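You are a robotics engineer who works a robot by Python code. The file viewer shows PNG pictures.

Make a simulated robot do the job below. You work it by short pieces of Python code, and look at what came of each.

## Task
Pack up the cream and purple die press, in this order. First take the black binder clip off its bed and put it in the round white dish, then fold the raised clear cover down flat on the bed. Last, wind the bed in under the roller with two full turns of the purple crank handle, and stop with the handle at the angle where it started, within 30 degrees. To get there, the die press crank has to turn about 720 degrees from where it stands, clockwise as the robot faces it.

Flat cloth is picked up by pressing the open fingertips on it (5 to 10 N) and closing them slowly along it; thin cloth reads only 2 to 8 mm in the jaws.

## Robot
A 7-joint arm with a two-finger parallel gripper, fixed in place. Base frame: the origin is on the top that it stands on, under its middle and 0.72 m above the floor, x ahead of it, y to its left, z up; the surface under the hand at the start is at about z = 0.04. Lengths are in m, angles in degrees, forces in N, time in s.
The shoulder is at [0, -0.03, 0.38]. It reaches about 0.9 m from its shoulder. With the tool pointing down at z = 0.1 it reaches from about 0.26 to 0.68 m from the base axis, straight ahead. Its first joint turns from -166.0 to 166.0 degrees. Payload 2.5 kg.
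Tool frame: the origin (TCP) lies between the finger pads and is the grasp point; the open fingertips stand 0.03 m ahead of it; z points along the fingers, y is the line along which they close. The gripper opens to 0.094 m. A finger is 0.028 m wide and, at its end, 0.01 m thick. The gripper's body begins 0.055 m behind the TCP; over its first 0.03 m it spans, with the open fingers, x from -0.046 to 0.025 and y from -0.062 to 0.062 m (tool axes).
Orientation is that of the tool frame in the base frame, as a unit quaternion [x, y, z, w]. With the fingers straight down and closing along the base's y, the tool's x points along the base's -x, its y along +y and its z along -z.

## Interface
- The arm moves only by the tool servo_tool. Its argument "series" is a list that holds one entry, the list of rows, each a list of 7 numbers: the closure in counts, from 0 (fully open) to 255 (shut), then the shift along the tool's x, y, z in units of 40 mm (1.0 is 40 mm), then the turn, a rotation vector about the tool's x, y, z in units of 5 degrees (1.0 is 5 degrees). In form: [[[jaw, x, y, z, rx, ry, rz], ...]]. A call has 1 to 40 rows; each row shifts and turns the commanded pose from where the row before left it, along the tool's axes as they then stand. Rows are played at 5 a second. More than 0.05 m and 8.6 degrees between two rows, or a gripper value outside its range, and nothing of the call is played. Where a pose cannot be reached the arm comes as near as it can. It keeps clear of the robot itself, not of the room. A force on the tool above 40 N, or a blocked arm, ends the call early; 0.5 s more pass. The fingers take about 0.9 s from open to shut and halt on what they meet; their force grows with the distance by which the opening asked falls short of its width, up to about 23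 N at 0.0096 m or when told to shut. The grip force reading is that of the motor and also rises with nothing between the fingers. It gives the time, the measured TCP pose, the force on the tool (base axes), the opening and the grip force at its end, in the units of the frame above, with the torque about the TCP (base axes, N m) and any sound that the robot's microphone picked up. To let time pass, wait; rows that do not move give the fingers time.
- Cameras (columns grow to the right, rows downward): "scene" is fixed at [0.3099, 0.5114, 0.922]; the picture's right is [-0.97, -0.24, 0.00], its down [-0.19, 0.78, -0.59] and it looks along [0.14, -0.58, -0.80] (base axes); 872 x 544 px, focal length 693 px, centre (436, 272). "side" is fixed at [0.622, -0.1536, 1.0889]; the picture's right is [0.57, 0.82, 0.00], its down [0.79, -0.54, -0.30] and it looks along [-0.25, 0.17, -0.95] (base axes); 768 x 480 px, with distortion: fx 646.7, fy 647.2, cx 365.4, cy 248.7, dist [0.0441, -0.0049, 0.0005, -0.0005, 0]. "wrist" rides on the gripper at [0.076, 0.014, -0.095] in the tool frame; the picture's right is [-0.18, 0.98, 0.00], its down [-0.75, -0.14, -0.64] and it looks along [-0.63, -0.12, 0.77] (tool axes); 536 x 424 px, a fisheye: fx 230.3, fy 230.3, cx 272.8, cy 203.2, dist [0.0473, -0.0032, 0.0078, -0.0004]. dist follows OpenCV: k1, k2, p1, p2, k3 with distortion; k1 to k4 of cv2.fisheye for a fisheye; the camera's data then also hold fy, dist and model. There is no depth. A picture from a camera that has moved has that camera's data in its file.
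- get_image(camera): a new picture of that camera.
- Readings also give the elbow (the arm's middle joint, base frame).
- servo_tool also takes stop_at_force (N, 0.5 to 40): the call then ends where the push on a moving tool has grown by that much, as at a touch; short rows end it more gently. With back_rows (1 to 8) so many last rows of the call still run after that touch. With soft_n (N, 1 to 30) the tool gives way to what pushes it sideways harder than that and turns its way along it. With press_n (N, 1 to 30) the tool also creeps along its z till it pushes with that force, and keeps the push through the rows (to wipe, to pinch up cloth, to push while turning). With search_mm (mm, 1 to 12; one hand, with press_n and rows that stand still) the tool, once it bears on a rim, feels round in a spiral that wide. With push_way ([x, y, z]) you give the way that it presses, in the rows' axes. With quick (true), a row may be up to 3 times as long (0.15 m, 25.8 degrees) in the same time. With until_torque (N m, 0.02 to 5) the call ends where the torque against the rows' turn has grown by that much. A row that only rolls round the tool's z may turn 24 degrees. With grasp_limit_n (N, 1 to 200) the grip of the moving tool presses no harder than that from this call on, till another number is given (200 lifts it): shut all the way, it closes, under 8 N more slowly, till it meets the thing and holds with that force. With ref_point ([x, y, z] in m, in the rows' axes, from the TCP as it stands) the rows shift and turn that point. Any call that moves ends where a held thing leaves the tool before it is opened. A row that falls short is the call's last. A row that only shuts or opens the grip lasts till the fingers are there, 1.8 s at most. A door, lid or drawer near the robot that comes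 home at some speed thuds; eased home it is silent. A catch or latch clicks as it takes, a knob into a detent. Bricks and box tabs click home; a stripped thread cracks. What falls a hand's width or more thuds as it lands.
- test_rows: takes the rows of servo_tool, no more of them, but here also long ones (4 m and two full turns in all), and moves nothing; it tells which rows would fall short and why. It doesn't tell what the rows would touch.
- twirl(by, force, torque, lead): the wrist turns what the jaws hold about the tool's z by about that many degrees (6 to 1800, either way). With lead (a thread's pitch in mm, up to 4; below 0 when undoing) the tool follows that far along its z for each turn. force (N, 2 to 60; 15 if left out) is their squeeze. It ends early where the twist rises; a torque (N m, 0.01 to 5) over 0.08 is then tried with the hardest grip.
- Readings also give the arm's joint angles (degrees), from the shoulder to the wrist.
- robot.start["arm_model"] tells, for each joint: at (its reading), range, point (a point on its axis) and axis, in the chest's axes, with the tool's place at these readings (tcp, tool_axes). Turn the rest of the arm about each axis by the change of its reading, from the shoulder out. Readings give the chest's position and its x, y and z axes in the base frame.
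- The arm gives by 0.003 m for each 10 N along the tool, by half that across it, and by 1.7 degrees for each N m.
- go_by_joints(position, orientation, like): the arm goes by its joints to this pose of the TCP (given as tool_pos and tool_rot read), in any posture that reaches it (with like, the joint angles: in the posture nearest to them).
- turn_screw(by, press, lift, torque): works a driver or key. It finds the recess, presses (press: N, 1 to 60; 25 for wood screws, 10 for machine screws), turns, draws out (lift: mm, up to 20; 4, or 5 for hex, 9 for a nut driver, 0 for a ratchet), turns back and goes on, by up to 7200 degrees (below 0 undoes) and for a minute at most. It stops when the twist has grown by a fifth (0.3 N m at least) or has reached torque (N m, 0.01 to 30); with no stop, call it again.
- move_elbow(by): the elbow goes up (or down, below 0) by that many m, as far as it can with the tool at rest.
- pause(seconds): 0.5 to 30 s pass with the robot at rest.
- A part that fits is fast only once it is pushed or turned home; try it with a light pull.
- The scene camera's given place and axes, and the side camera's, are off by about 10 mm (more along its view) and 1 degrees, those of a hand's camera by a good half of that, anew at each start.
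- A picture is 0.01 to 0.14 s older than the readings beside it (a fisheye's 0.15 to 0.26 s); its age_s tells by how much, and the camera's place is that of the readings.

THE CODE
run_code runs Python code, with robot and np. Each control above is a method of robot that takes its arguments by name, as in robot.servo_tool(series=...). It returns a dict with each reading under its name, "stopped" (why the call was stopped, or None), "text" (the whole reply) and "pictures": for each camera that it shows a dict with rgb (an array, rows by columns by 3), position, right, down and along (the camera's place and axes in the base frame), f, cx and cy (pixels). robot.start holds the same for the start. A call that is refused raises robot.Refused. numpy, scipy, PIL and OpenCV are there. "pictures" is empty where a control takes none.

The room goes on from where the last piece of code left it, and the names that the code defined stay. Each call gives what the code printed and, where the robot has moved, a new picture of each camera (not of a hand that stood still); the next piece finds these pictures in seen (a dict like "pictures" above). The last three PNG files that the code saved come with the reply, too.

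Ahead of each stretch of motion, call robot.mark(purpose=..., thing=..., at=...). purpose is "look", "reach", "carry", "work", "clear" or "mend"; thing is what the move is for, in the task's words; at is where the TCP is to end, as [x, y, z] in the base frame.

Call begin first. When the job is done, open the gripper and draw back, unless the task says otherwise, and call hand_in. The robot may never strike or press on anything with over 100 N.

Request:
begin()

```text
The code runs in /workdir/runs/start0.
t: 0.0
tool_pos: [0.4745, -0.2411, 0.3941]
tool_rot: [0.0, 1.0, 0.0, 0.0]
wrist_force: [0.3, 0.2, 1.1]
ft_torque: [0.03, 0.0, 0.04]
opening: 0.0941
grip_force: 0.0
joint angles: [23.5, 28.1, -0.7, 83.8, 0.4, 68.1, -24.2]
elbow: [0.1917, -0.1138, 0.6847]
chest position: [-0.0005, 0.0001, 0.3809]
chest axes: [[1.0, -0.0004, 0.0], [0.0004, 1.0, 0.0], [0.0, 0.0, 1.0]]
at 0 s; pictures: scene, wrist, side
```

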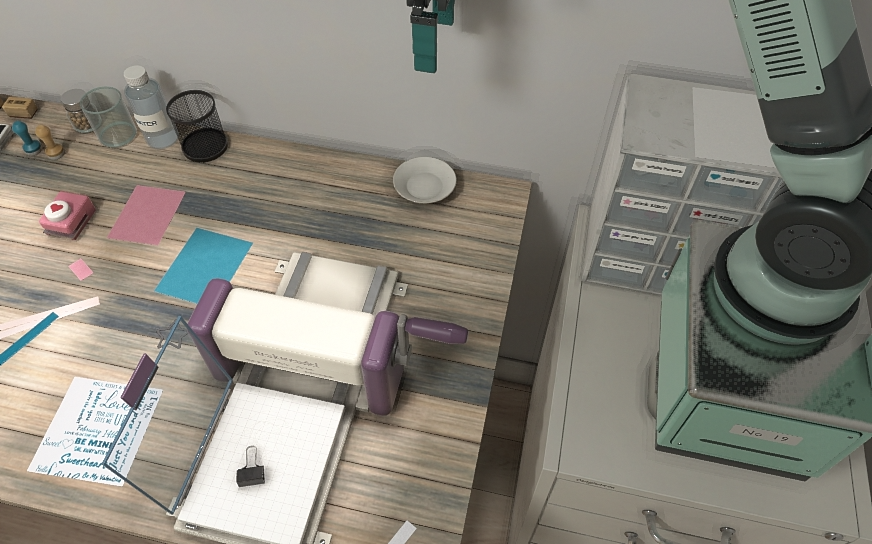

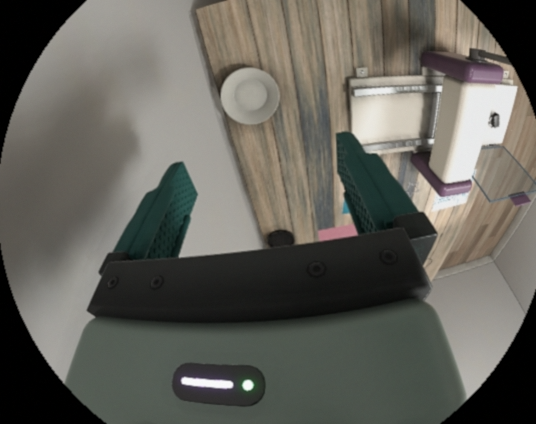

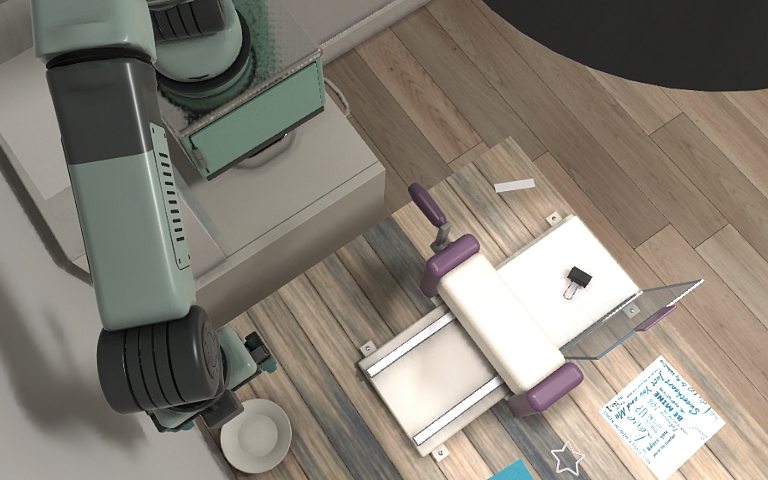

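```python
import numpy as np, cv2
from PIL import Image
print(robot.start.keys())
for k,v in robot.start['pictures'].items():
    print(k,{a:b for a,b in v.items() if a!='rgb'})
print(robot.start['arm_model'])
P0=robot.start['pictures']
def crop(pic,box,s,name):
    im=Image.fromarray(pic['rgb']).crop(box)
    im=im.resize((im.width*s,im.height*s),Image.BICUBIC); im.save(name)
crop(P0['scene'],(80,230,480,544),3,'a.png')
crop(P0['side'],(340,160,720,480),3,'b.png')
crop(P0['wrist'],(336,20,536,240),4,'c.png')
```

```text
dict_keys(['stopped', 'text', 't', 'tool_pos', 'tool_rot', 'wrist_force', 'ft_torque', 'opening', 'grip_force', 'joint angles', 'elbow', 'chest position', 'chest axes', 'pictures', 'arm_model'])
scene {'position': array([0.3099, 0.5114, 0.922 ]), 'right': array([-0.9703, -0.2418,  0.    ]), 'down': array([-0.1944,  0.78  , -0.5949]), 'along': array([ 0.1438, -0.5772, -0.8038]), 'f': 693.0, 'cx': 436.0, 'cy': 272.0, 'age_s': 0.032}
wrist {'position': array([ 0.3978, -0.2271,  0.4888]), 'right': array([0.1849, 0.9828, 0.0014]), 'down': array([ 0.7528, -0.1425,  0.6426]), 'along': array([ 0.6318, -0.1178, -0.7662]), 'f': 230.3, 'cx': 272.8, 'cy': 203.2, 'fy': 230.3, 'dist': array([ 0.0473, -0.0032,  0.0078, -0.0004]), 'model': 'fisheye', 'age_s': 0.203}
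side {'position': array([ 0.622 , -0.1536,  1.0889]), 'right': array([0.5665, 0.8241, 0.    ]), 'down': array([ 0.7863, -0.5405, -0.2993]), 'along': array([-0.2466,  0.1695, -0.9542]), 'f': 646.7, 'cx': 365.4, 'cy': 248.7, 'fy': 647.2, 'dist': array([ 0.0441, -0.0049,  0.0005, -0.0005,  0.    ]), 'model': 'radial', 'age_s': 0.034}
{'at': [23.48, 28.05, -0.72, 83.8, 0.37, 68.15, -24.24], 'range': [[-164.0, 164.0], [-84.0, 118.0], [-147.0, 147.0], [2.0, 147.0], [-164.0, 164.0], [-115.0, 115.0], [-172.0, 172.0]], 'point': [[0.0, -0.03, -0.11], [0.0, -0.03, 0.0], [0.0473, -0.0506, 0.0968], [0.1877, -0.1121, 0.3052], [0.2883, -0.1571, 0.3012], [0.4749, -0.2412, 0.2191], [0.4749, -0.2412, 0.1491]], 'axis': [[0.0, 0.0, -1.0], [0.3985, 0.9172, 0.0], [0.4313, -0.1874, 0.8825], [0.4087, 0.9127, -0.0059], [0.8462, -0.3813, -0.3722], [0.4109, 0.9117, 0.0], [0.0, 0.0, -1.0]], 'slides': [False, False, False, False, False, False, False], 'tcp': [0.4749, -0.2412, 0.0141], 'tool_axes': [[-1.0, 0.0004, 0.0], [0.0004, 1.0, 0.0], [0.0, 0.0, -1.0]]}
at 0 s; pictures: a.png, b.png, c.png
```

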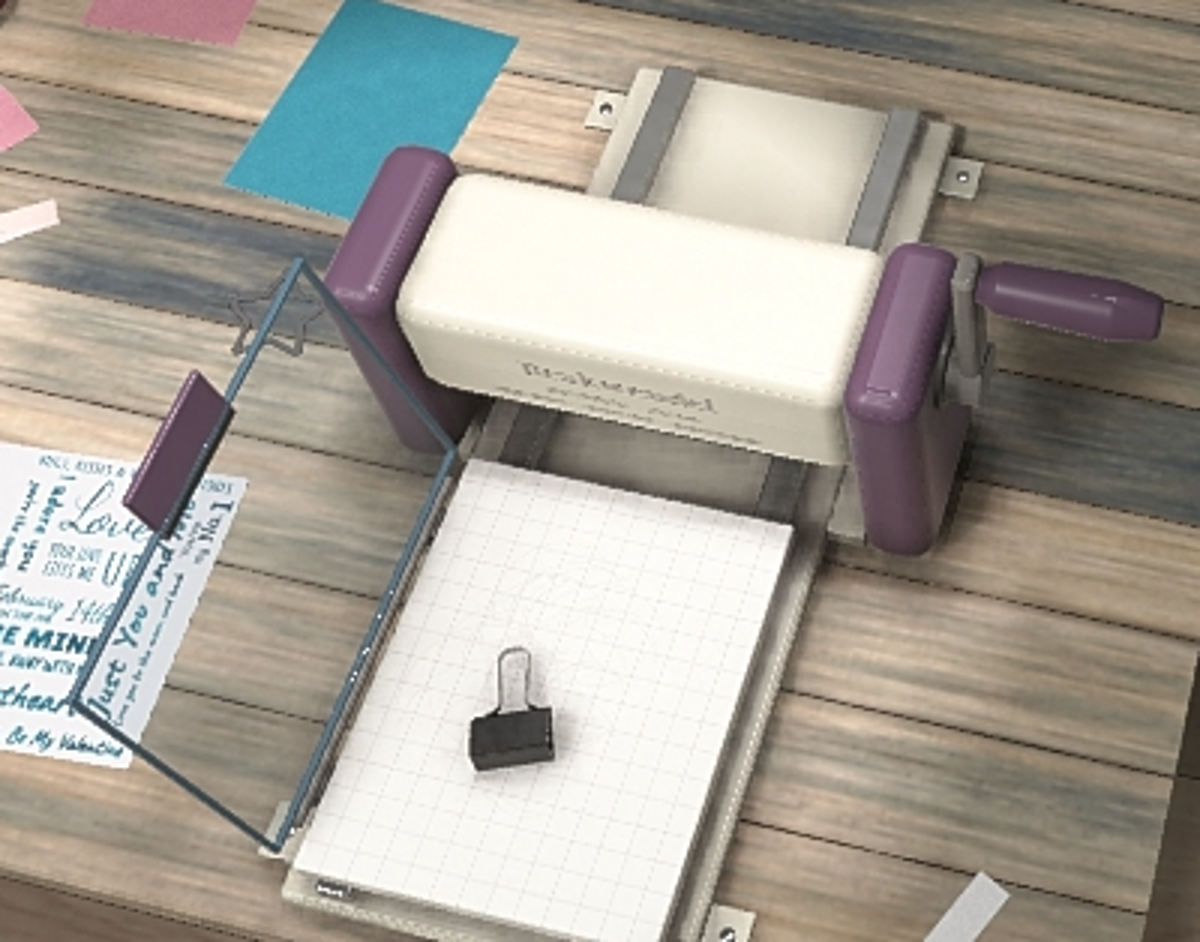

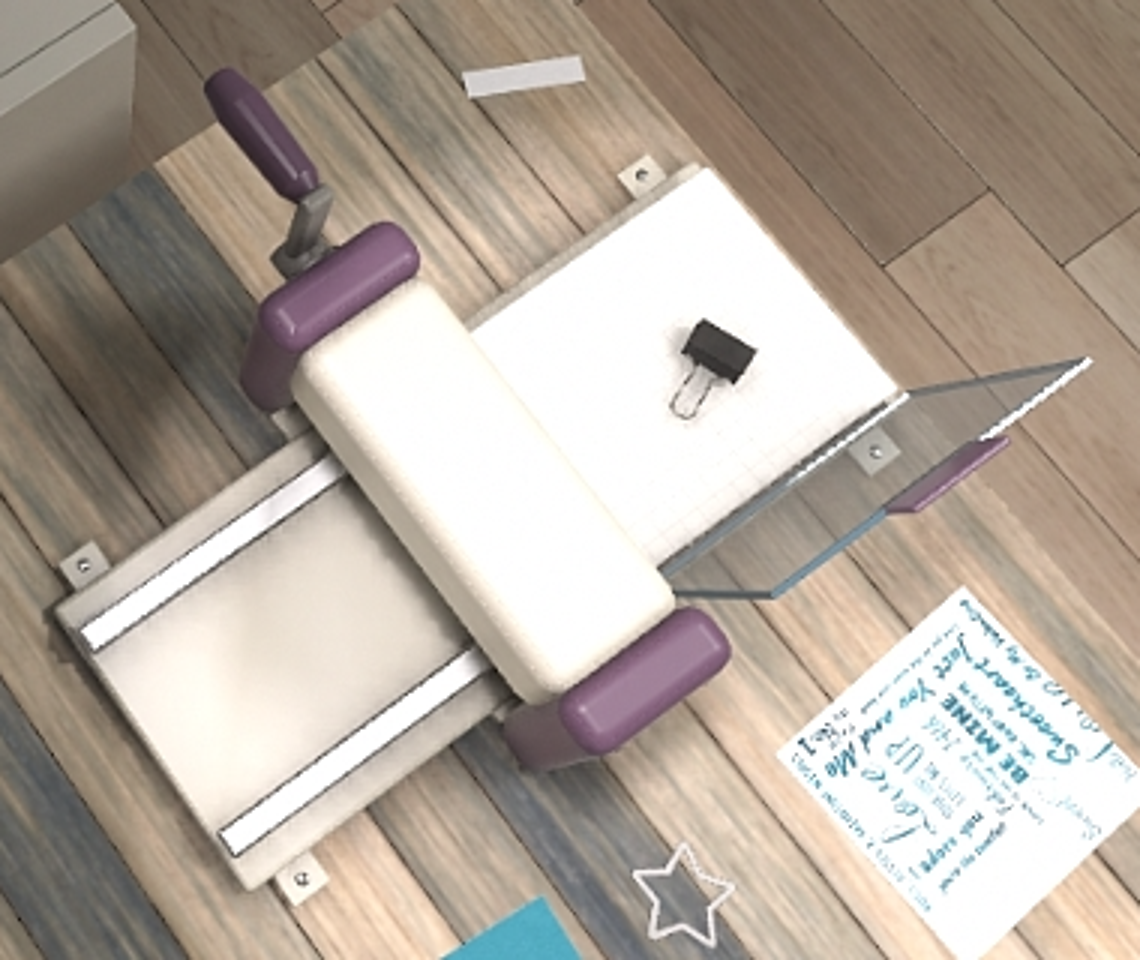

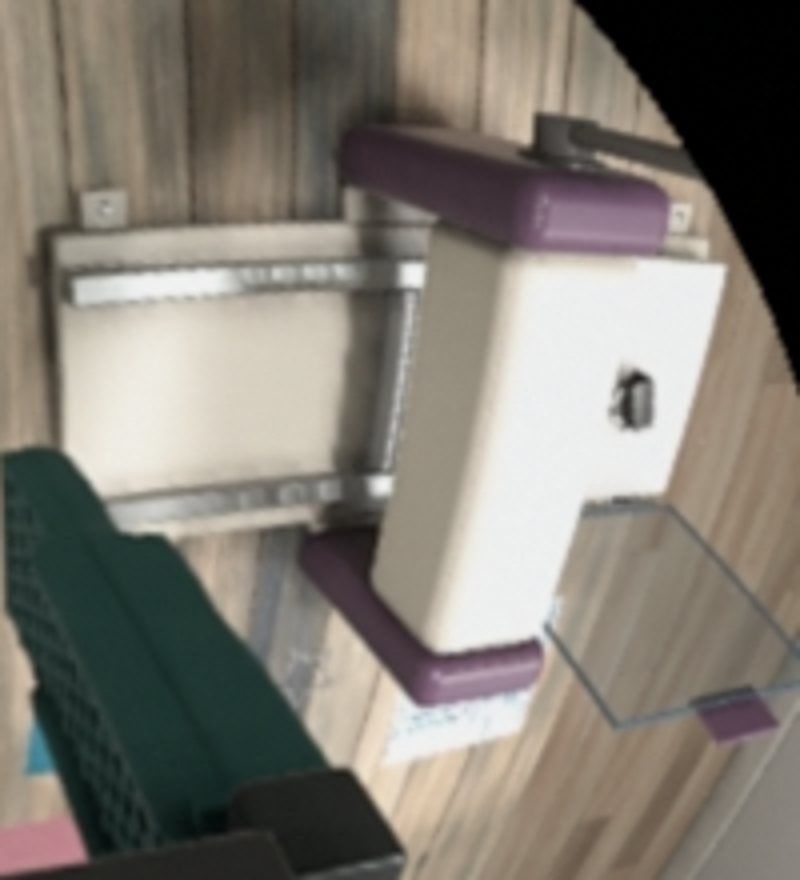

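```python
from scipy.spatial.transform import Rotation as Rot
from scipy.optimize import least_squares
def Rm(p): return np.array([p['right'],p['down'],p['along']])
def KK(p): return np.array([[p['f'],0,p['cx']],[0,p.get('fy',p['f']),p['cy']],[0,0,1.]])
def ray(p,uv):
    uv=np.array(uv,float).reshape(1,1,2)
    if p.get('model')=='fisheye':
        x=(uv[0,0,0]-p['cx'])/p['f']; y=(uv[0,0,1]-p['cy'])/p['fy']; rd=np.hypot(x,y); th=rd; k=p['dist']
        for _ in range(30): th=rd/(1+k[0]*th**2+k[1]*th**4+k[2]*th**6+k[3]*th**8)
        d=np.array([x/rd*np.sin(th),y/rd*np.sin(th),np.cos(th)])
    elif p.get('model')=='radial':
        n=cv2.undistortPoints(uv,KK(p),np.array(p['dist']))[0,0]; d=np.array([n[0],n[1],1])
    else:
        d=np.array([(uv[0,0,0]-p['cx'])/p['f'],(uv[0,0,1]-p['cy'])/p['f'],1])
    d=Rm(p).T@d
    return np.array(p['position']),d/np.linalg.norm(d)
def proj(p,X):
    c=Rm(p)@(np.array(X,float)-p['position'])
    if p.get('model')=='fisheye':
        r=np.hypot(c[0],c[1]); th=np.arctan2(r,c[2]); k=p['dist']
        rd=th*(1+k[0]*th**2+k[1]*th**4+k[2]*th**6+k[3]*th**8)
        return np.array([p['cx']+p['f']*rd*c[0]/r,p['cy']+p['fy']*rd*c[1]/r])
    x,y=c[0]/c[2],c[1]/c[2]
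    if p.get('model')=='radial':
        k1,k2,p1,p2,k3=p['dist']; r2=x*x+y*y; s=1+k1*r2+k2*r2**2+k3*r2**3
        x,y=x*s+2*p1*x*y+p2*(r2+2*x*x), y*s+p1*(r2+2*y*y)+2*p2*x*y
    return np.array([p['cx']+p['f']*x,p['cy']+p.get('fy',p['f'])*y])
def tri(obs):
    A=np.zeros((3,3));b=np.zeros(3)
    for p,uv in obs:
        o,d=ray(p,uv); M=np.eye(3)-np.outer(d,d); A+=M;b+=M@o
    X=np.linalg.solve(A,b)
    return X,[np.round(proj(p,X)-np.array(uv),1) for p,uv in obs]
def onz(p,uv,z):
    o,d=ray(p,uv); return o+d*(z-o[2])/d[2]
def A(u,v): return (80+(u+.5)/3-.5,230+(v+.5)/3-.5)
def B(u,v): return (340+(u+.5)/3-.5,160+(v+.5)/3-.5)
def C(u,v): return (336+(u+.5)/4-.5,20+(v+.5)/4-.5)
pts={
 'scr_-x-y':dict(scene=A(962,177),side=B(84,565),wrist=C(104,209)),
 'scr_+x-y':dict(scene=A(605,108),side=B(302,879)),
 'scr_-x+y':dict(scene=A(727,935),side=B(641,175),wrist=C(680,216)),
 'cov_top-y':dict(scene=A(299,260),side=B(775,595),wrist=C(618,726)),
 'cov_top+y':dict(scene=A(75,704),side=B(1090,359)),
 'cov_bot+y':dict(scene=A(276,850),side=B(906,395),wrist=C(665,505)),
 'tab_top-y':dict(scene=A(194,371),side=B(916,511),wrist=C(720,741)),
 'tab_top+y':dict(scene=A(124,513),side=B(1009,440),wrist=C(777,731)),
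 'hand_end':dict(scene=A(1158,318),side=B(219,80)),
 'clip':dict(scene=A(511,738),side=B(719,351),wrist=C(636,400)),
 'blue':dict(scene=A(224,183),side=B(543,897)),
 'dish':dict(scene=(424.5,179.5),side=(256,436),wrist=(250,96)),
 'strip':dict(scene=A(984,872),side=B(463,73)),
 'strip2':dict(scene=A(1008,895),side=B(469,98)),
 'paper1':dict(scene=A(247,479),side=B(777,752)),
 'paper2':dict(scene=A(128,767),side=B(964,587)),
 'tablecorner':dict(scene=(531,182),wrist=(197,9)),
}
for k,v in pts.items():
    X,e=tri([(P0[c],uv) for c,uv in v.items()]); print(k,np.round(X,4),e)
crop(P0['scene'],(350,290,480,420),8,'a.png')
crop(P0['side'],(390,170,500,300),8,'b.png')
crop(P0['scene'],(215,430,295,510),10,'c.png')
```

```text
scr_-x-y [ 0.494  -0.0668  0.0507] [array([10.3,  4. ]), array([-2.9,  2.6]), array([3.9, 8.2])]
scr_+x-y [ 0.6912 -0.0581  0.0685] [array([ 4.2, -0.5]), array([3.8, 2.1])]
scr_-x+y [0.4895 0.3179 0.0494] [array([8.7, 6. ]), array([-3.8,  2.5]), array([1.9, 5.8])]
cov_top-y [0.6979 0.1607 0.2339] [array([7.5, 7.2]), array([-1.5,  2.4]), array([0.8, 5.5])]
cov_top+y [0.6941 0.341  0.2491] [array([ 0.5, -0. ]), array([0.3, 0.1])]
cov_bot+y [0.6692 0.3391 0.0806] [array([7.2, 7.1]), array([-3.6,  3.2]), array([1.6, 4.6])]
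tab_top-y [0.7018 0.2253 0.2554] [array([7. , 7.7]), array([-2.2,  2.2]), array([0.8, 5.3])]
tab_top+y [0.7019 0.2803 0.2538] [array([5.6, 5.8]), array([-1.5,  2.6]), array([0.9, 3.5])]
hand_end [0.3716 0.1041 0.2484] [array([ 4.4, -1. ]), array([3., 2.])]
clip [0.5944 0.274  0.083 ] [array([8.2, 6.6]), array([-3.4,  2.3]), array([1.5, 5.7])]
blue [0.7874 0.0478 0.1257] [array([32.3, -5. ]), array([30.3, 11.5])]
dish [ 0.5085 -0.2801  0.0723] [array([10.7,  3.3]), array([-2.9,  1.5]), array([5. , 9.7])]
strip [0.3972 0.2707 0.083 ] [array([ 6.1, -1.3]), array([3.9, 2.1])]
strip2 [0.3966 0.2727 0.0532] [array([-1.2,  0.3]), array([-0.8, -0.4])]
paper1 [0.7757 0.1782 0.0633] [array([ 2.9, -0.3]), array([2.5, 1.1])]
paper2 [0.7645 0.3125 0.062 ] [array([ 1.1, -0.1]), array([0.8, 0.3])]
tablecorner [ 0.3357 -0.3281  0.0751] [array([10.5, -2.5]), array([6.5, 8.5])]
at 0 s; pictures: a.png, b.png, c.png
```

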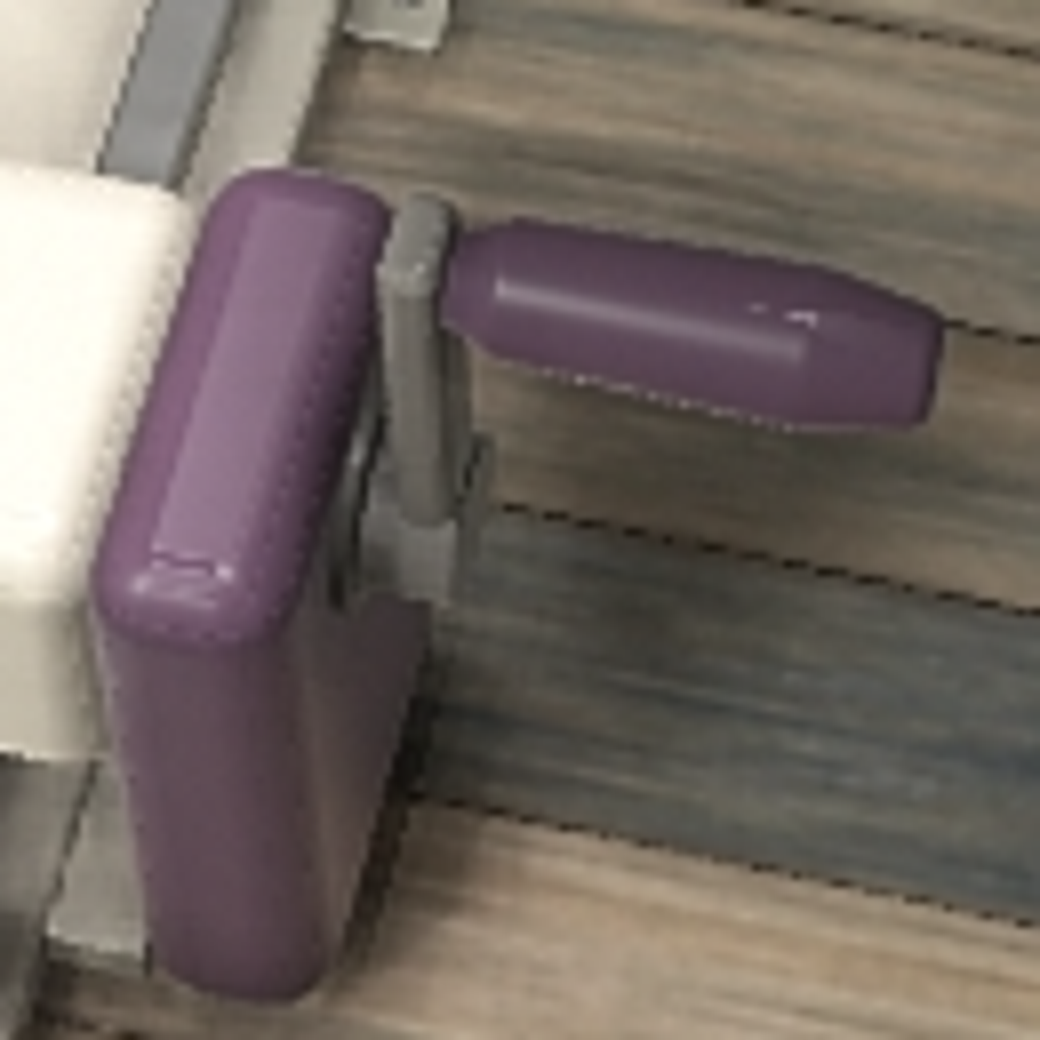

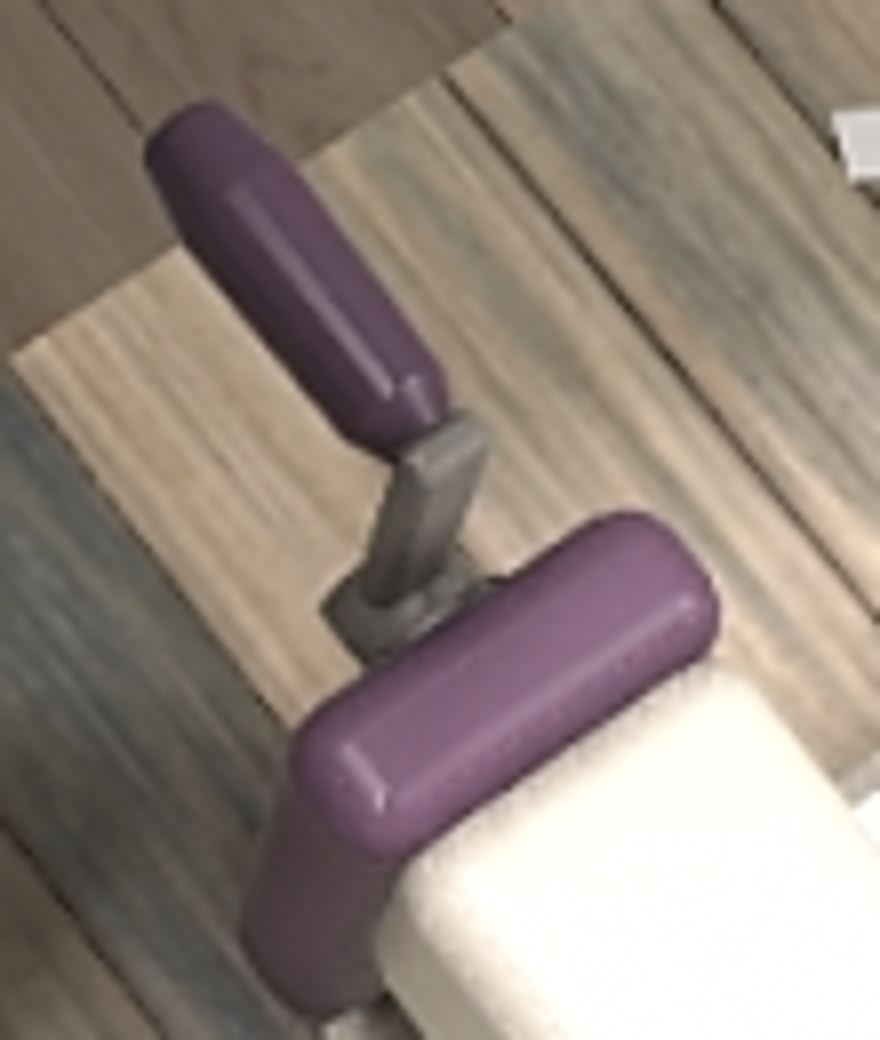

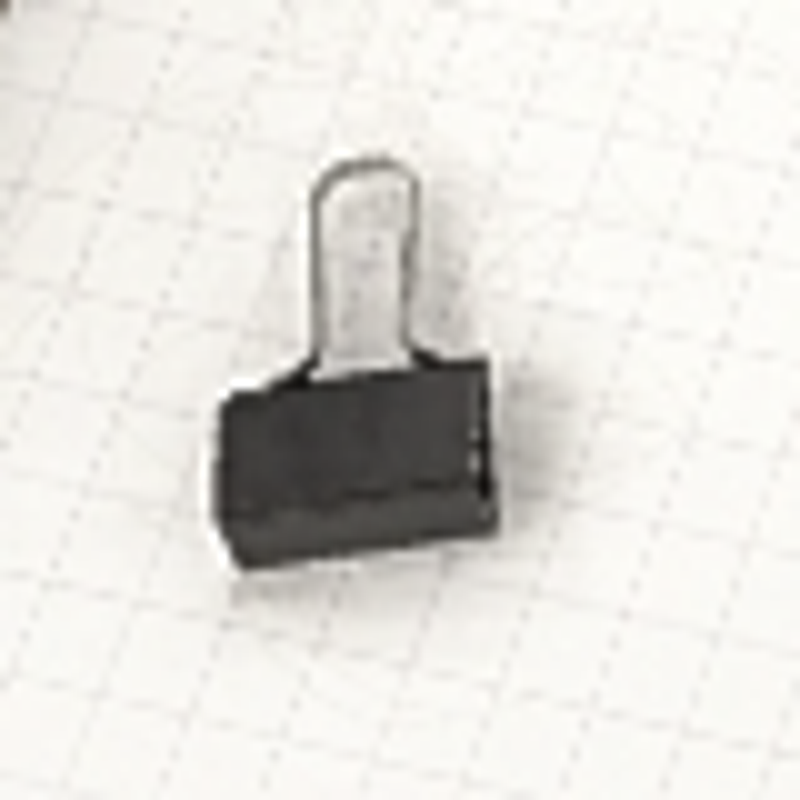

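```python
def ovl(pic,box,s,name,pts3=[],lines=[],gain=1.0):
    a=np.clip(pic['rgb'].astype(float)*gain,0,255).astype(np.uint8)
    im=Image.fromarray(a).crop(box)
    im=np.array(im.resize((im.width*s,im.height*s),Image.BICUBIC))
    f=lambda X:tuple(int(round(t)) for t in (proj(pic,X)-np.array(box[:2])+.5)*s-.5)
    for X in pts3: cv2.circle(im,f(X),3,(255,0,0),-1)
    for L in lines:
        for a,b in zip(L[:-1],L[1:]): cv2.line(im,f(a),f(b),(255,0,0),1)
    Image.fromarray(im).save(name)
T0=np.array(robot.start['tool_pos'])
tips=[T0+np.array([sx*0.014,sy*yy,-0.03]) for sx in(-1,1) for sy in (-1,1) for yy in (0.047,0.057)]
ovl(P0['scene'],(390,0,480,90),10,'a.png',tips,gain=1.5)
ovl(P0['side'],(190,310,300,440),8,'b.png',tips,gain=1.5)
ovl(P0['wrist'],(90,110,450,300),4,'c.png',tips,gain=1.8)
```

```text
at 0 s; pictures: a.png, b.png, c.png
```

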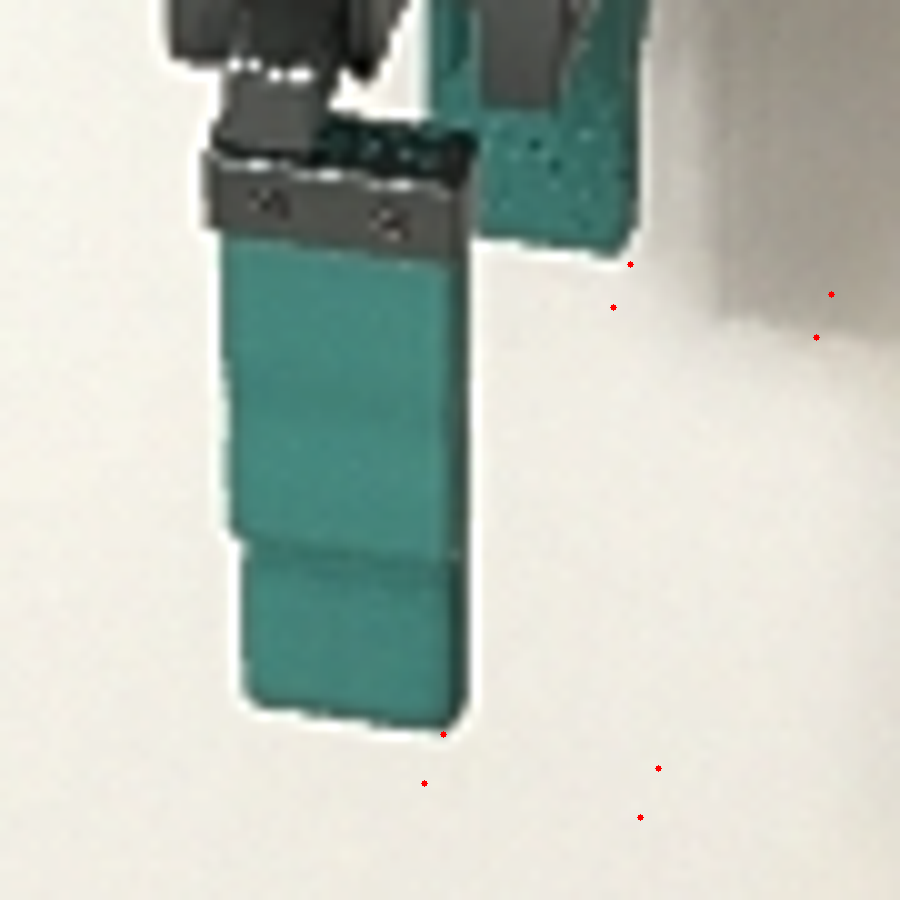

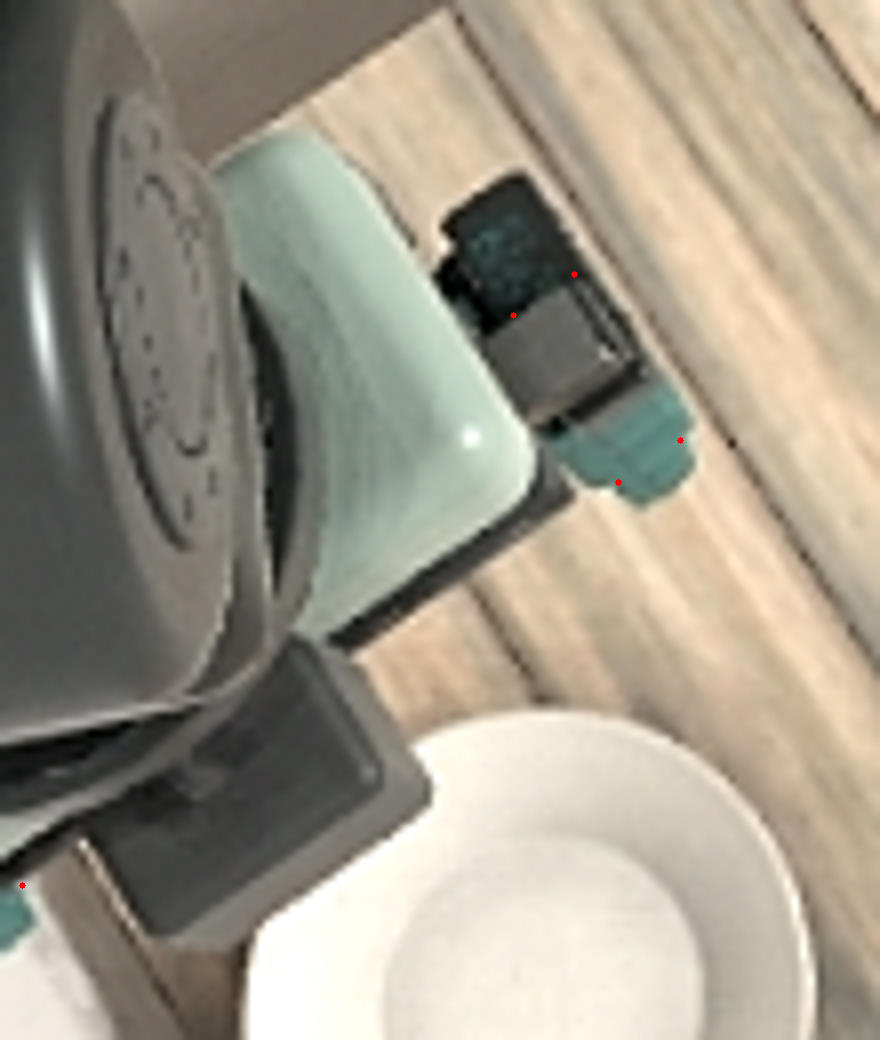

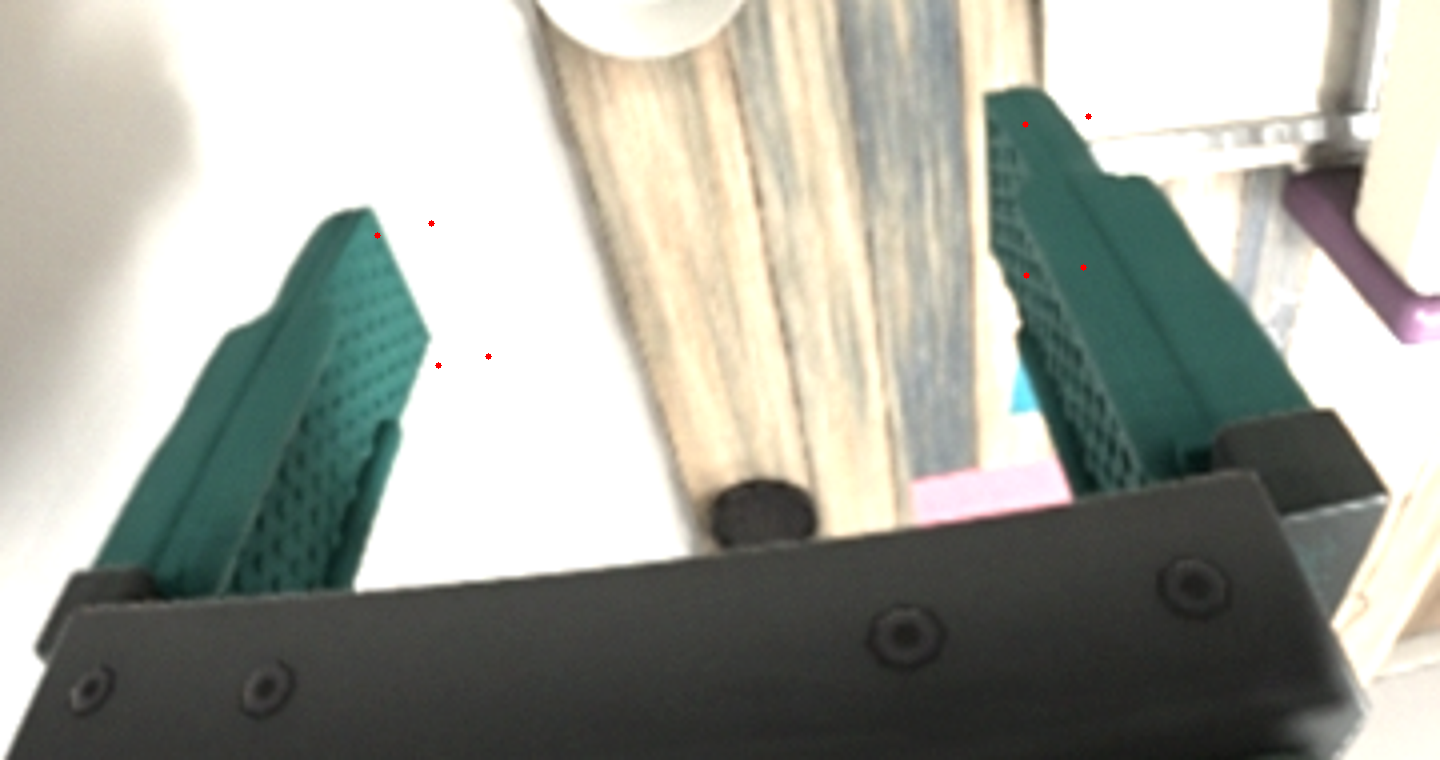

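```python
def cr(box,s): return lambda u,v:(box[0]+(u+.5)/s-.5,box[1]+(v+.5)/s-.5)
Fa=cr((390,0),10);Fb=cr((190,310),8);Fc=cr((90,110),4)
views={'scene':(P0['scene'],'scene',None),'side':(P0['side'],'side',None),'wrist':(P0['wrist'],'wrist',None)}
def corr(p,d):
    q=dict(p); R=Rm(p)
    q['position']=np.array(p['position'])+R.T@d[:3]
    R2=Rot.from_rotvec(d[3:]).as_matrix()@R
    q['right'],q['down'],q['along']=R2
    return q
known=[('scene',T0+[0.014,0.057,-0.03],Fa(240,703),1),('scene',T0+[-0.014,0.057,-0.03],Fa(452,735),1),('scene',T0+[-0.014,-0.047,-0.03],Fa(624,260),1),
('side',T0+[0.014,0.047,-0.03],Fb(645,511),1),('side',T0+[0.014,0.057,-0.03],Fb(705,468),1.5),
('wrist',T0+[-0.014,-0.047,-0.03],Fc(370,207),1),('wrist',T0+[0.014,-0.047,-0.03],Fc(430,337),1),('wrist',T0+[-0.014,0.047,-0.03],Fc(986,95),1),('wrist',T0+[0.014,0.047,-0.03],Fc(990,247),1)]
for k in ['blue','strip','strip2']: pts.pop(k,None)
pts['blue']=dict(scene=(196,228),side=(0,0)); pts.pop('blue')
pts['blue']=dict(scene=(155,290.5),side=(0,0)); pts.pop('blue')
pts['strip']=dict(scene=A(984,872),side=B(469,98)); pts['strip2']=dict(scene=A(1008,895),side=B(463,73))
pts['scr_+x+y']=dict(side=B(875,452))
pts.pop('scr_+x+y')
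planes={'scr_-x-y':0.003,'scr_+x-y':0.003,'scr_-x+y':0.003,'paper1':0,'paper2':0,'tablecorner':0,'strip':0,'strip2':0}
def BA(verbose=True):
    global cal,X3,ztab
    names=list(pts); cams=['scene','side','wrist']
    X0=[tri([(views[c][0],uv) for c,uv in pts[n].items()])[0] for n in names]
    x0=np.r_[np.zeros(18),0.04,np.ravel(X0)]
    def res(x):
        d={c:x[6*i:6*i+6] for i,c in enumerate(cams)}
        V={k:corr(v[0],d[v[1]]) for k,v in views.items()}
        r=[]
        for c in cams:
            k=0.6 if c=='wrist' else 1
            r+=list(d[c][:3]/(k*np.array([.008,.008,.014])))+list(d[c][3:]/np.radians(k*0.9))
        r.append((x[18]-0.04)/0.004)
        for c,X,uv,s in known: r+=list((proj(V[c],X)-uv)/s)
        for i,n in enumerate(names):
            X=x[19+3*i:22+3*i]
            for c,uv in pts[n].items(): r+=list((proj(V[c],X)-uv)/0.6)
            if n in planes: r.append((X[2]-x[18]-planes[n])/0.001)
        return np.array(r)
    s=least_squares(res,x0,loss='soft_l1',x_scale=0.01); x=s.x
    cal={c:x[6*i:6*i+6] for i,c in enumerate(cams)}; ztab=x[18]
    X3={n:x[19+3*i:22+3*i] for i,n in enumerate(names)}
    if verbose:
        for c in cams: print(c,np.round(cal[c][:3]*1000,1),np.round(np.degrees(cal[c][3:]),2))
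        print('ztab',ztab)
        V={k:corr(v[0],cal[v[1]]) for k,v in views.items()}
        for c,X,uv,s in known: print(c,np.round(proj(V[c],X)-uv,1),end='; ')
        print()
        for n in names: print(n,np.round(X3[n],4),[tuple(np.round(proj(V[c],X3[n])-uv,1).tolist()) for c,uv in pts[n].items()])
BA()
```

```text
scene [ 5.2 -1.3 -7.3] [ 0.83 -1.02 -0.56]
side [-1.  -0.2  9.4] [-0.14  0.28 -0.27]
wrist [6.9 2.4 5.8] [ 0.16 -0.42 -0.08]
ztab 0.041528365586360055
scene [ 0.  -0.2]; scene [ 0.3 -0.1]; scene [ 0.5 -0.9]; side [0.1 0.1]; side [0.4 0.2]; wrist [ 0.3 -1.3]; wrist [1.1 0.7]; wrist [-0.5 -0.8]; wrist [-0.1  1.5]; 
scr_-x-y [ 0.4853 -0.0635  0.0446] [(-0.1, -0.0), (0.0, 0.3), (0.1, -0.5)]
scr_+x-y [ 0.6783 -0.0627  0.0447] [(0.3, 0.1), (0.2, 0.2)]
scr_-x+y [0.4835 0.3214 0.0447] [(0.2, 0.0), (0.3, 0.2), (-0.1, -0.0)]
cov_top-y [0.689 0.158 0.234] [(0.1, 0.1), (-0.0, -0.1), (-0.1, 0.3)]
cov_top+y [0.6871 0.3404 0.2331] [(-0.6, 0.0), (-1.0, -0.2)]
cov_bot+y [0.662  0.3387 0.0806] [(0.4, 0.1), (0.3, 0.6), (0.5, -0.0)]
tab_top-y [0.6937 0.222  0.2553] [(0.0, 0.2), (-0.2, 0.0), (0.0, 0.7)]
tab_top+y [0.6938 0.2777 0.2515] [(0.1, -0.2), (0.4, 0.0), (-0.0, -1.9)]
hand_end [0.3566 0.104  0.2297] [(-0.1, 0.0), (-0.1, -0.1)]
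clip [0.5878 0.2748 0.0811] [(0.2, 0.0), (0.1, -0.0), (-0.1, 0.2)]
dish [ 0.4991 -0.278   0.0626] [(-0.5, 0.2), (-0.2, -0.5), (-0.3, 0.2)]
paper1 [0.7667 0.1763 0.0417] [(0.3, 0.1), (0.2, 0.2)]
paper2 [0.7568 0.3126 0.0413] [(-0.4, -0.1), (-0.3, -0.3)]
tablecorner [ 0.3216 -0.3346  0.0416] [(-0.1, 0.1), (-0.1, -0.0)]
strip [0.3886 0.2724 0.0413] [(-0.5, -0.1), (-0.4, -0.6)]
strip2 [0.3759 0.2791 0.0415] [(0.1, -0.0), (0.1, 0.0)]
at 0 s; pictures: none, as the robot has not moved
```

```python
def V(name,pic=None): return corr(pic if pic is not None else P0[name],cal[name])
S,D,W=V('scene'),V('side'),V('wrist')
Ga=cr((350,290),8);Gb=cr((390,170),8);Gc=cr((215,430),10)
def t2(n,a,b):
    X,e=tri([(S,a),(D,b)]); print(n,np.round(X,4),e); return X
t2('bed -x+y',(0+A(668,941)[0],A(668,941)[1]),B(708,169))
t2('bed +x+y',A(294,866),B(897,396))
for n,uv in dict(a=A(294,866),b=A(470,461),c=A(792,526)).items():
    for z in (0.07,0.075): print(n,z,np.round(onz(S,uv,z),4))
for z in (0.07,0.075):print(np.round(onz(D,B(708,169),z),4))
t2('handle end',Ga(932,372),Gb(185,132))
t2('handle root',Ga(445,280),Gb(420,440))
t2('arm top',Ga(420,232),Gb(445,440))
t2('tower-x top',Ga(250,385),Gb(515,690))
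t2('tower+x top',A(390,225),B(647,680))
crop(D,(550,255,610,315),14,'a.png')
crop(D,(550,260,720,375),7,'b.png')
crop(S,(95,305,245,525),5,'c.png')
```

```text
bed -x+y [0.5023 0.3371 0.0762] [array([-2.9,  0.6]), array([-2. , -0.8])]
bed +x+y [0.6588 0.3407 0.0675] [array([-0.6,  0.1]), array([-0.4, -0.1])]
a 0.07 [0.6571 0.3409 0.07  ]
a 0.075 [0.6551 0.3419 0.075 ]
b 0.07 [0.658  0.1557 0.07  ]
b 0.075 [0.6559 0.1578 0.075 ]
c 0.07 [0.5061 0.153  0.07  ]
c 0.075 [0.5049 0.1551 0.075 ]
[0.5046 0.3419 0.07  ]
[0.5051 0.3394 0.075 ]
handle end [0.3561 0.1043 0.2293] [array([-0.2,  0.1]), array([-0.2, -0. ])]
handle root [0.4278 0.1045 0.229 ] [array([ 1. , -0.2]), array([0.8, 0.5])]
arm top [0.4321 0.1043 0.2402] [array([ 0.4, -0.1]), array([0.3, 0.2])]
tower-x top [0.4632 0.1032 0.1814] [array([-0.9,  0.2]), array([-0.7, -0.4])]
tower+x top [0.6896 0.105  0.1796] [array([-0.4,  0. ]), array([-0.4, -0.1])]
at 0 s; pictures: a.png, b.png, c.png
```

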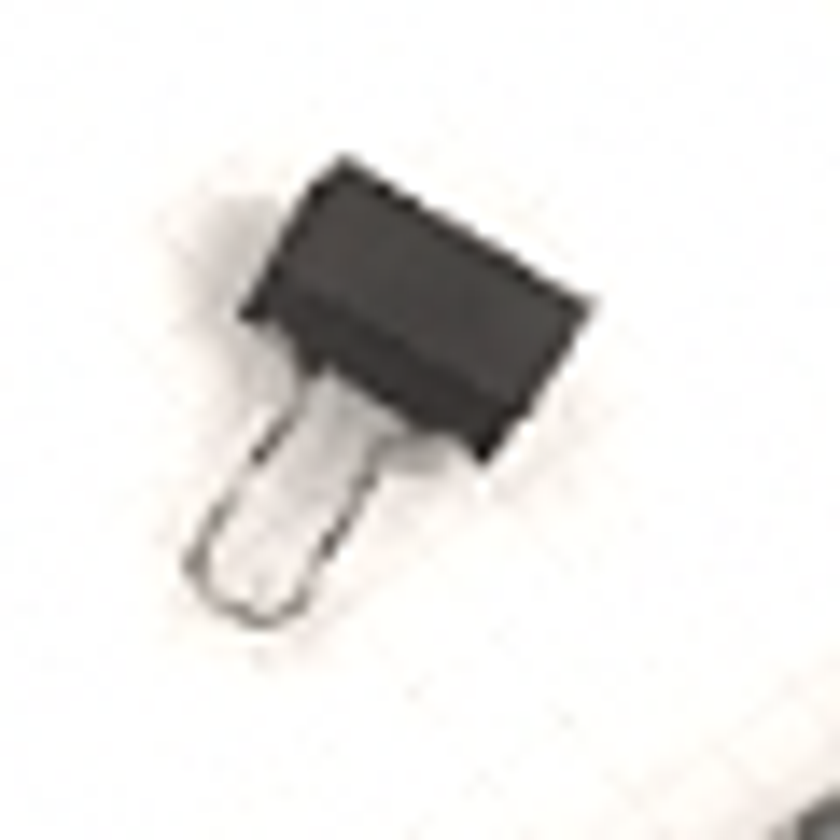

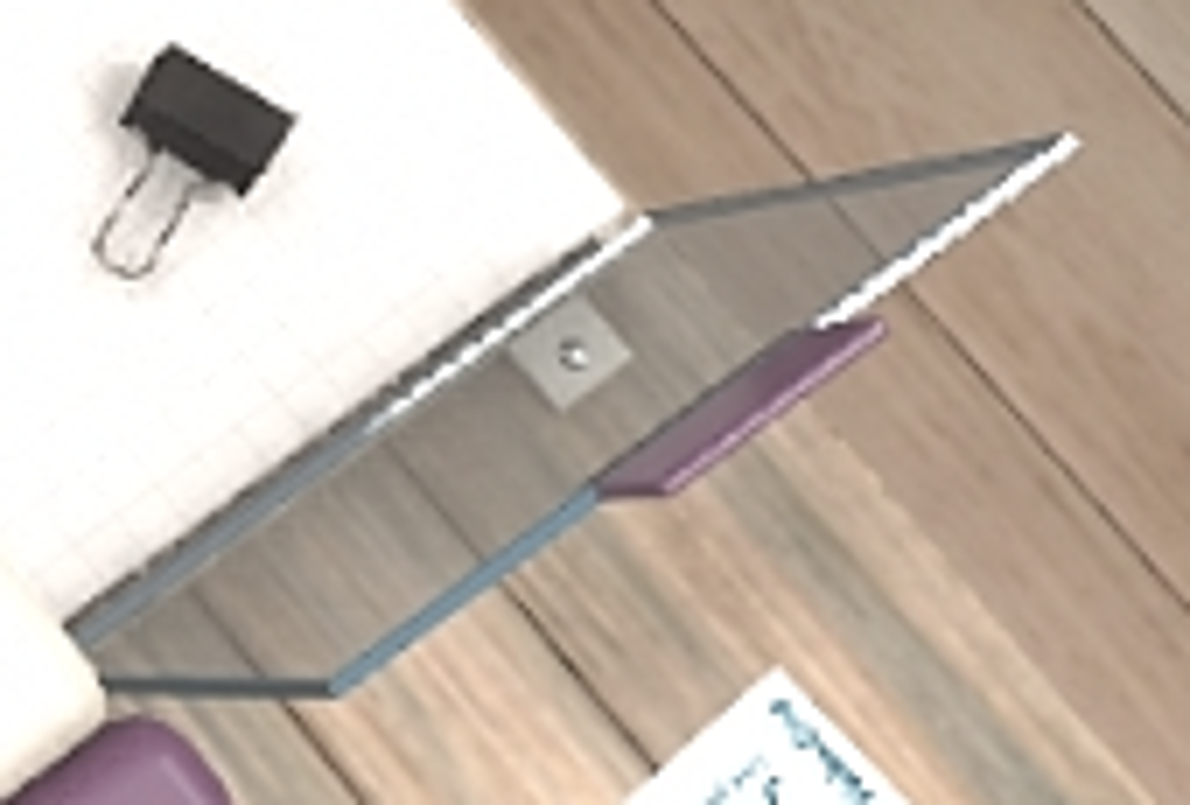

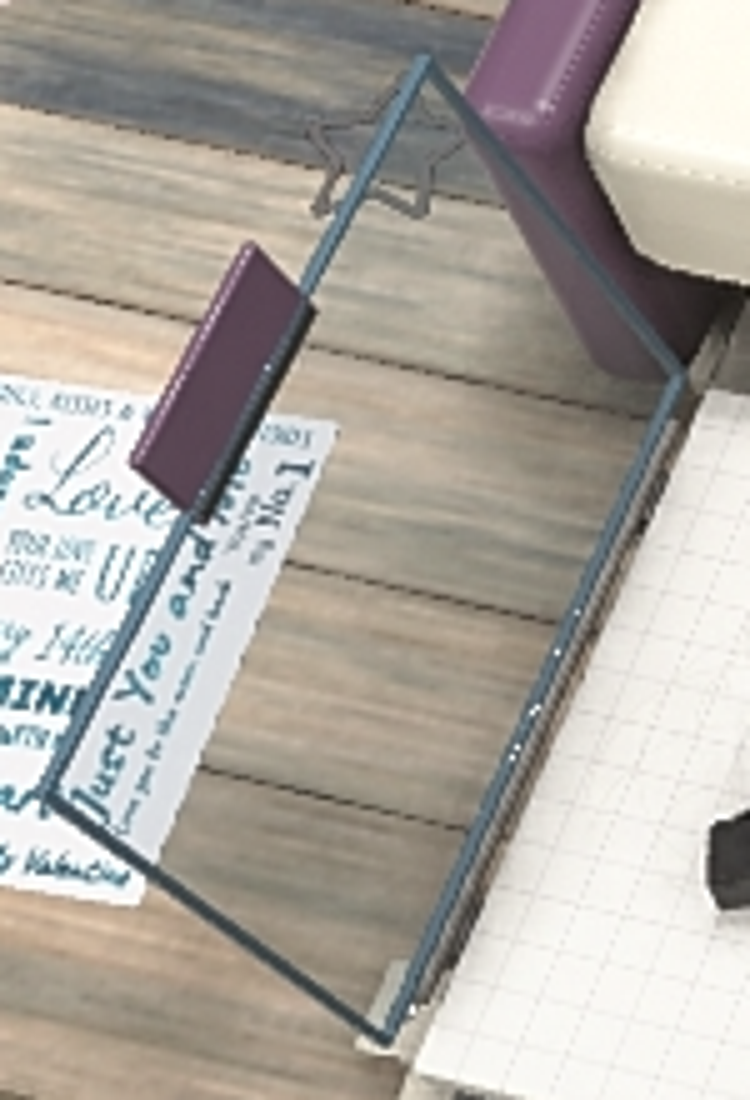

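```python
Ha=cr((550,255),14)
c1=t2('clip back top -x',Gc(495,490),Ha(345,155))
c2=t2('clip back top +x',Gc(215,518),Ha(595,300))
c3=t2('clip front top -x',Gc(488,360),Ha(270,272))
c4=t2('clip front top +x',Gc(222,395),Ha(520,415))
t2('wire',Gc(368,160),Ha(232,618))
print(np.round(onz(S,Gc(497,535),0.0725),4),np.round(onz(S,Gc(240,570),0.0725),4))
print(np.round(onz(D,Ha(240,317),0.0725),4),np.round(onz(D,Ha(487,465),0.0725),4))
print('len',np.linalg.norm(c2-c1),'ang',np.degrees(np.arctan2(*(c2-c1)[1::-1])))
def circ(c,r,ax='z',n=40):
    t=np.linspace(0,2*np.pi,n+1)
    if ax=='z': return [np.array(c)+r*np.array([np.cos(a),np.sin(a),0]) for a in t]
    return [np.array(c)+r*np.array([0,np.cos(a),np.sin(a)]) for a in t]
ovl(S,(380,145,470,215),8,'a.png',lines=[circ([0.499,-0.278,0.0626],0.052),circ([0.499,-0.278,0.046],0.03)])
L=[circ([0.44,0.104,0.145],0.015,'x'),circ([0.428,0.104,0.145],0.015,'x'),circ([0.39,0.104,0.229],0.011,'x')]
ovl(S,(350,290,480,420),8,'b.png',lines=L,gain=1.4)
ovl(D,(390,170,500,300),8,'c.png',lines=L,gain=1.4)
```

```text
clip back top -x [0.5687 0.2765 0.0875] [array([-0.8,  0.2]), array([-0.6, -0.2])]
clip back top +x [0.5986 0.2878 0.0902] [array([0.2, 0. ]), array([0.1, 0.1])]
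clip front top -x [0.5749 0.261  0.0874] [array([-0.3,  0.1]), array([-0.2, -0. ])]
clip front top +x [0.6041 0.2728 0.0889] [array([ 0.3, -0. ]), array([0.2, 0.1])]
wire [0.6031 0.2362 0.0758] [array([-0.2,  0.1]), array([-0.2, -0. ])]
[0.5701 0.2772 0.0725] [0.5995 0.2885 0.0725]
[0.5767 0.2612 0.0725] [0.6059 0.2728 0.0725]
len 0.032158909900924806 ang 20.62705275823133
at 0 s; pictures: a.png, b.png, c.png
```

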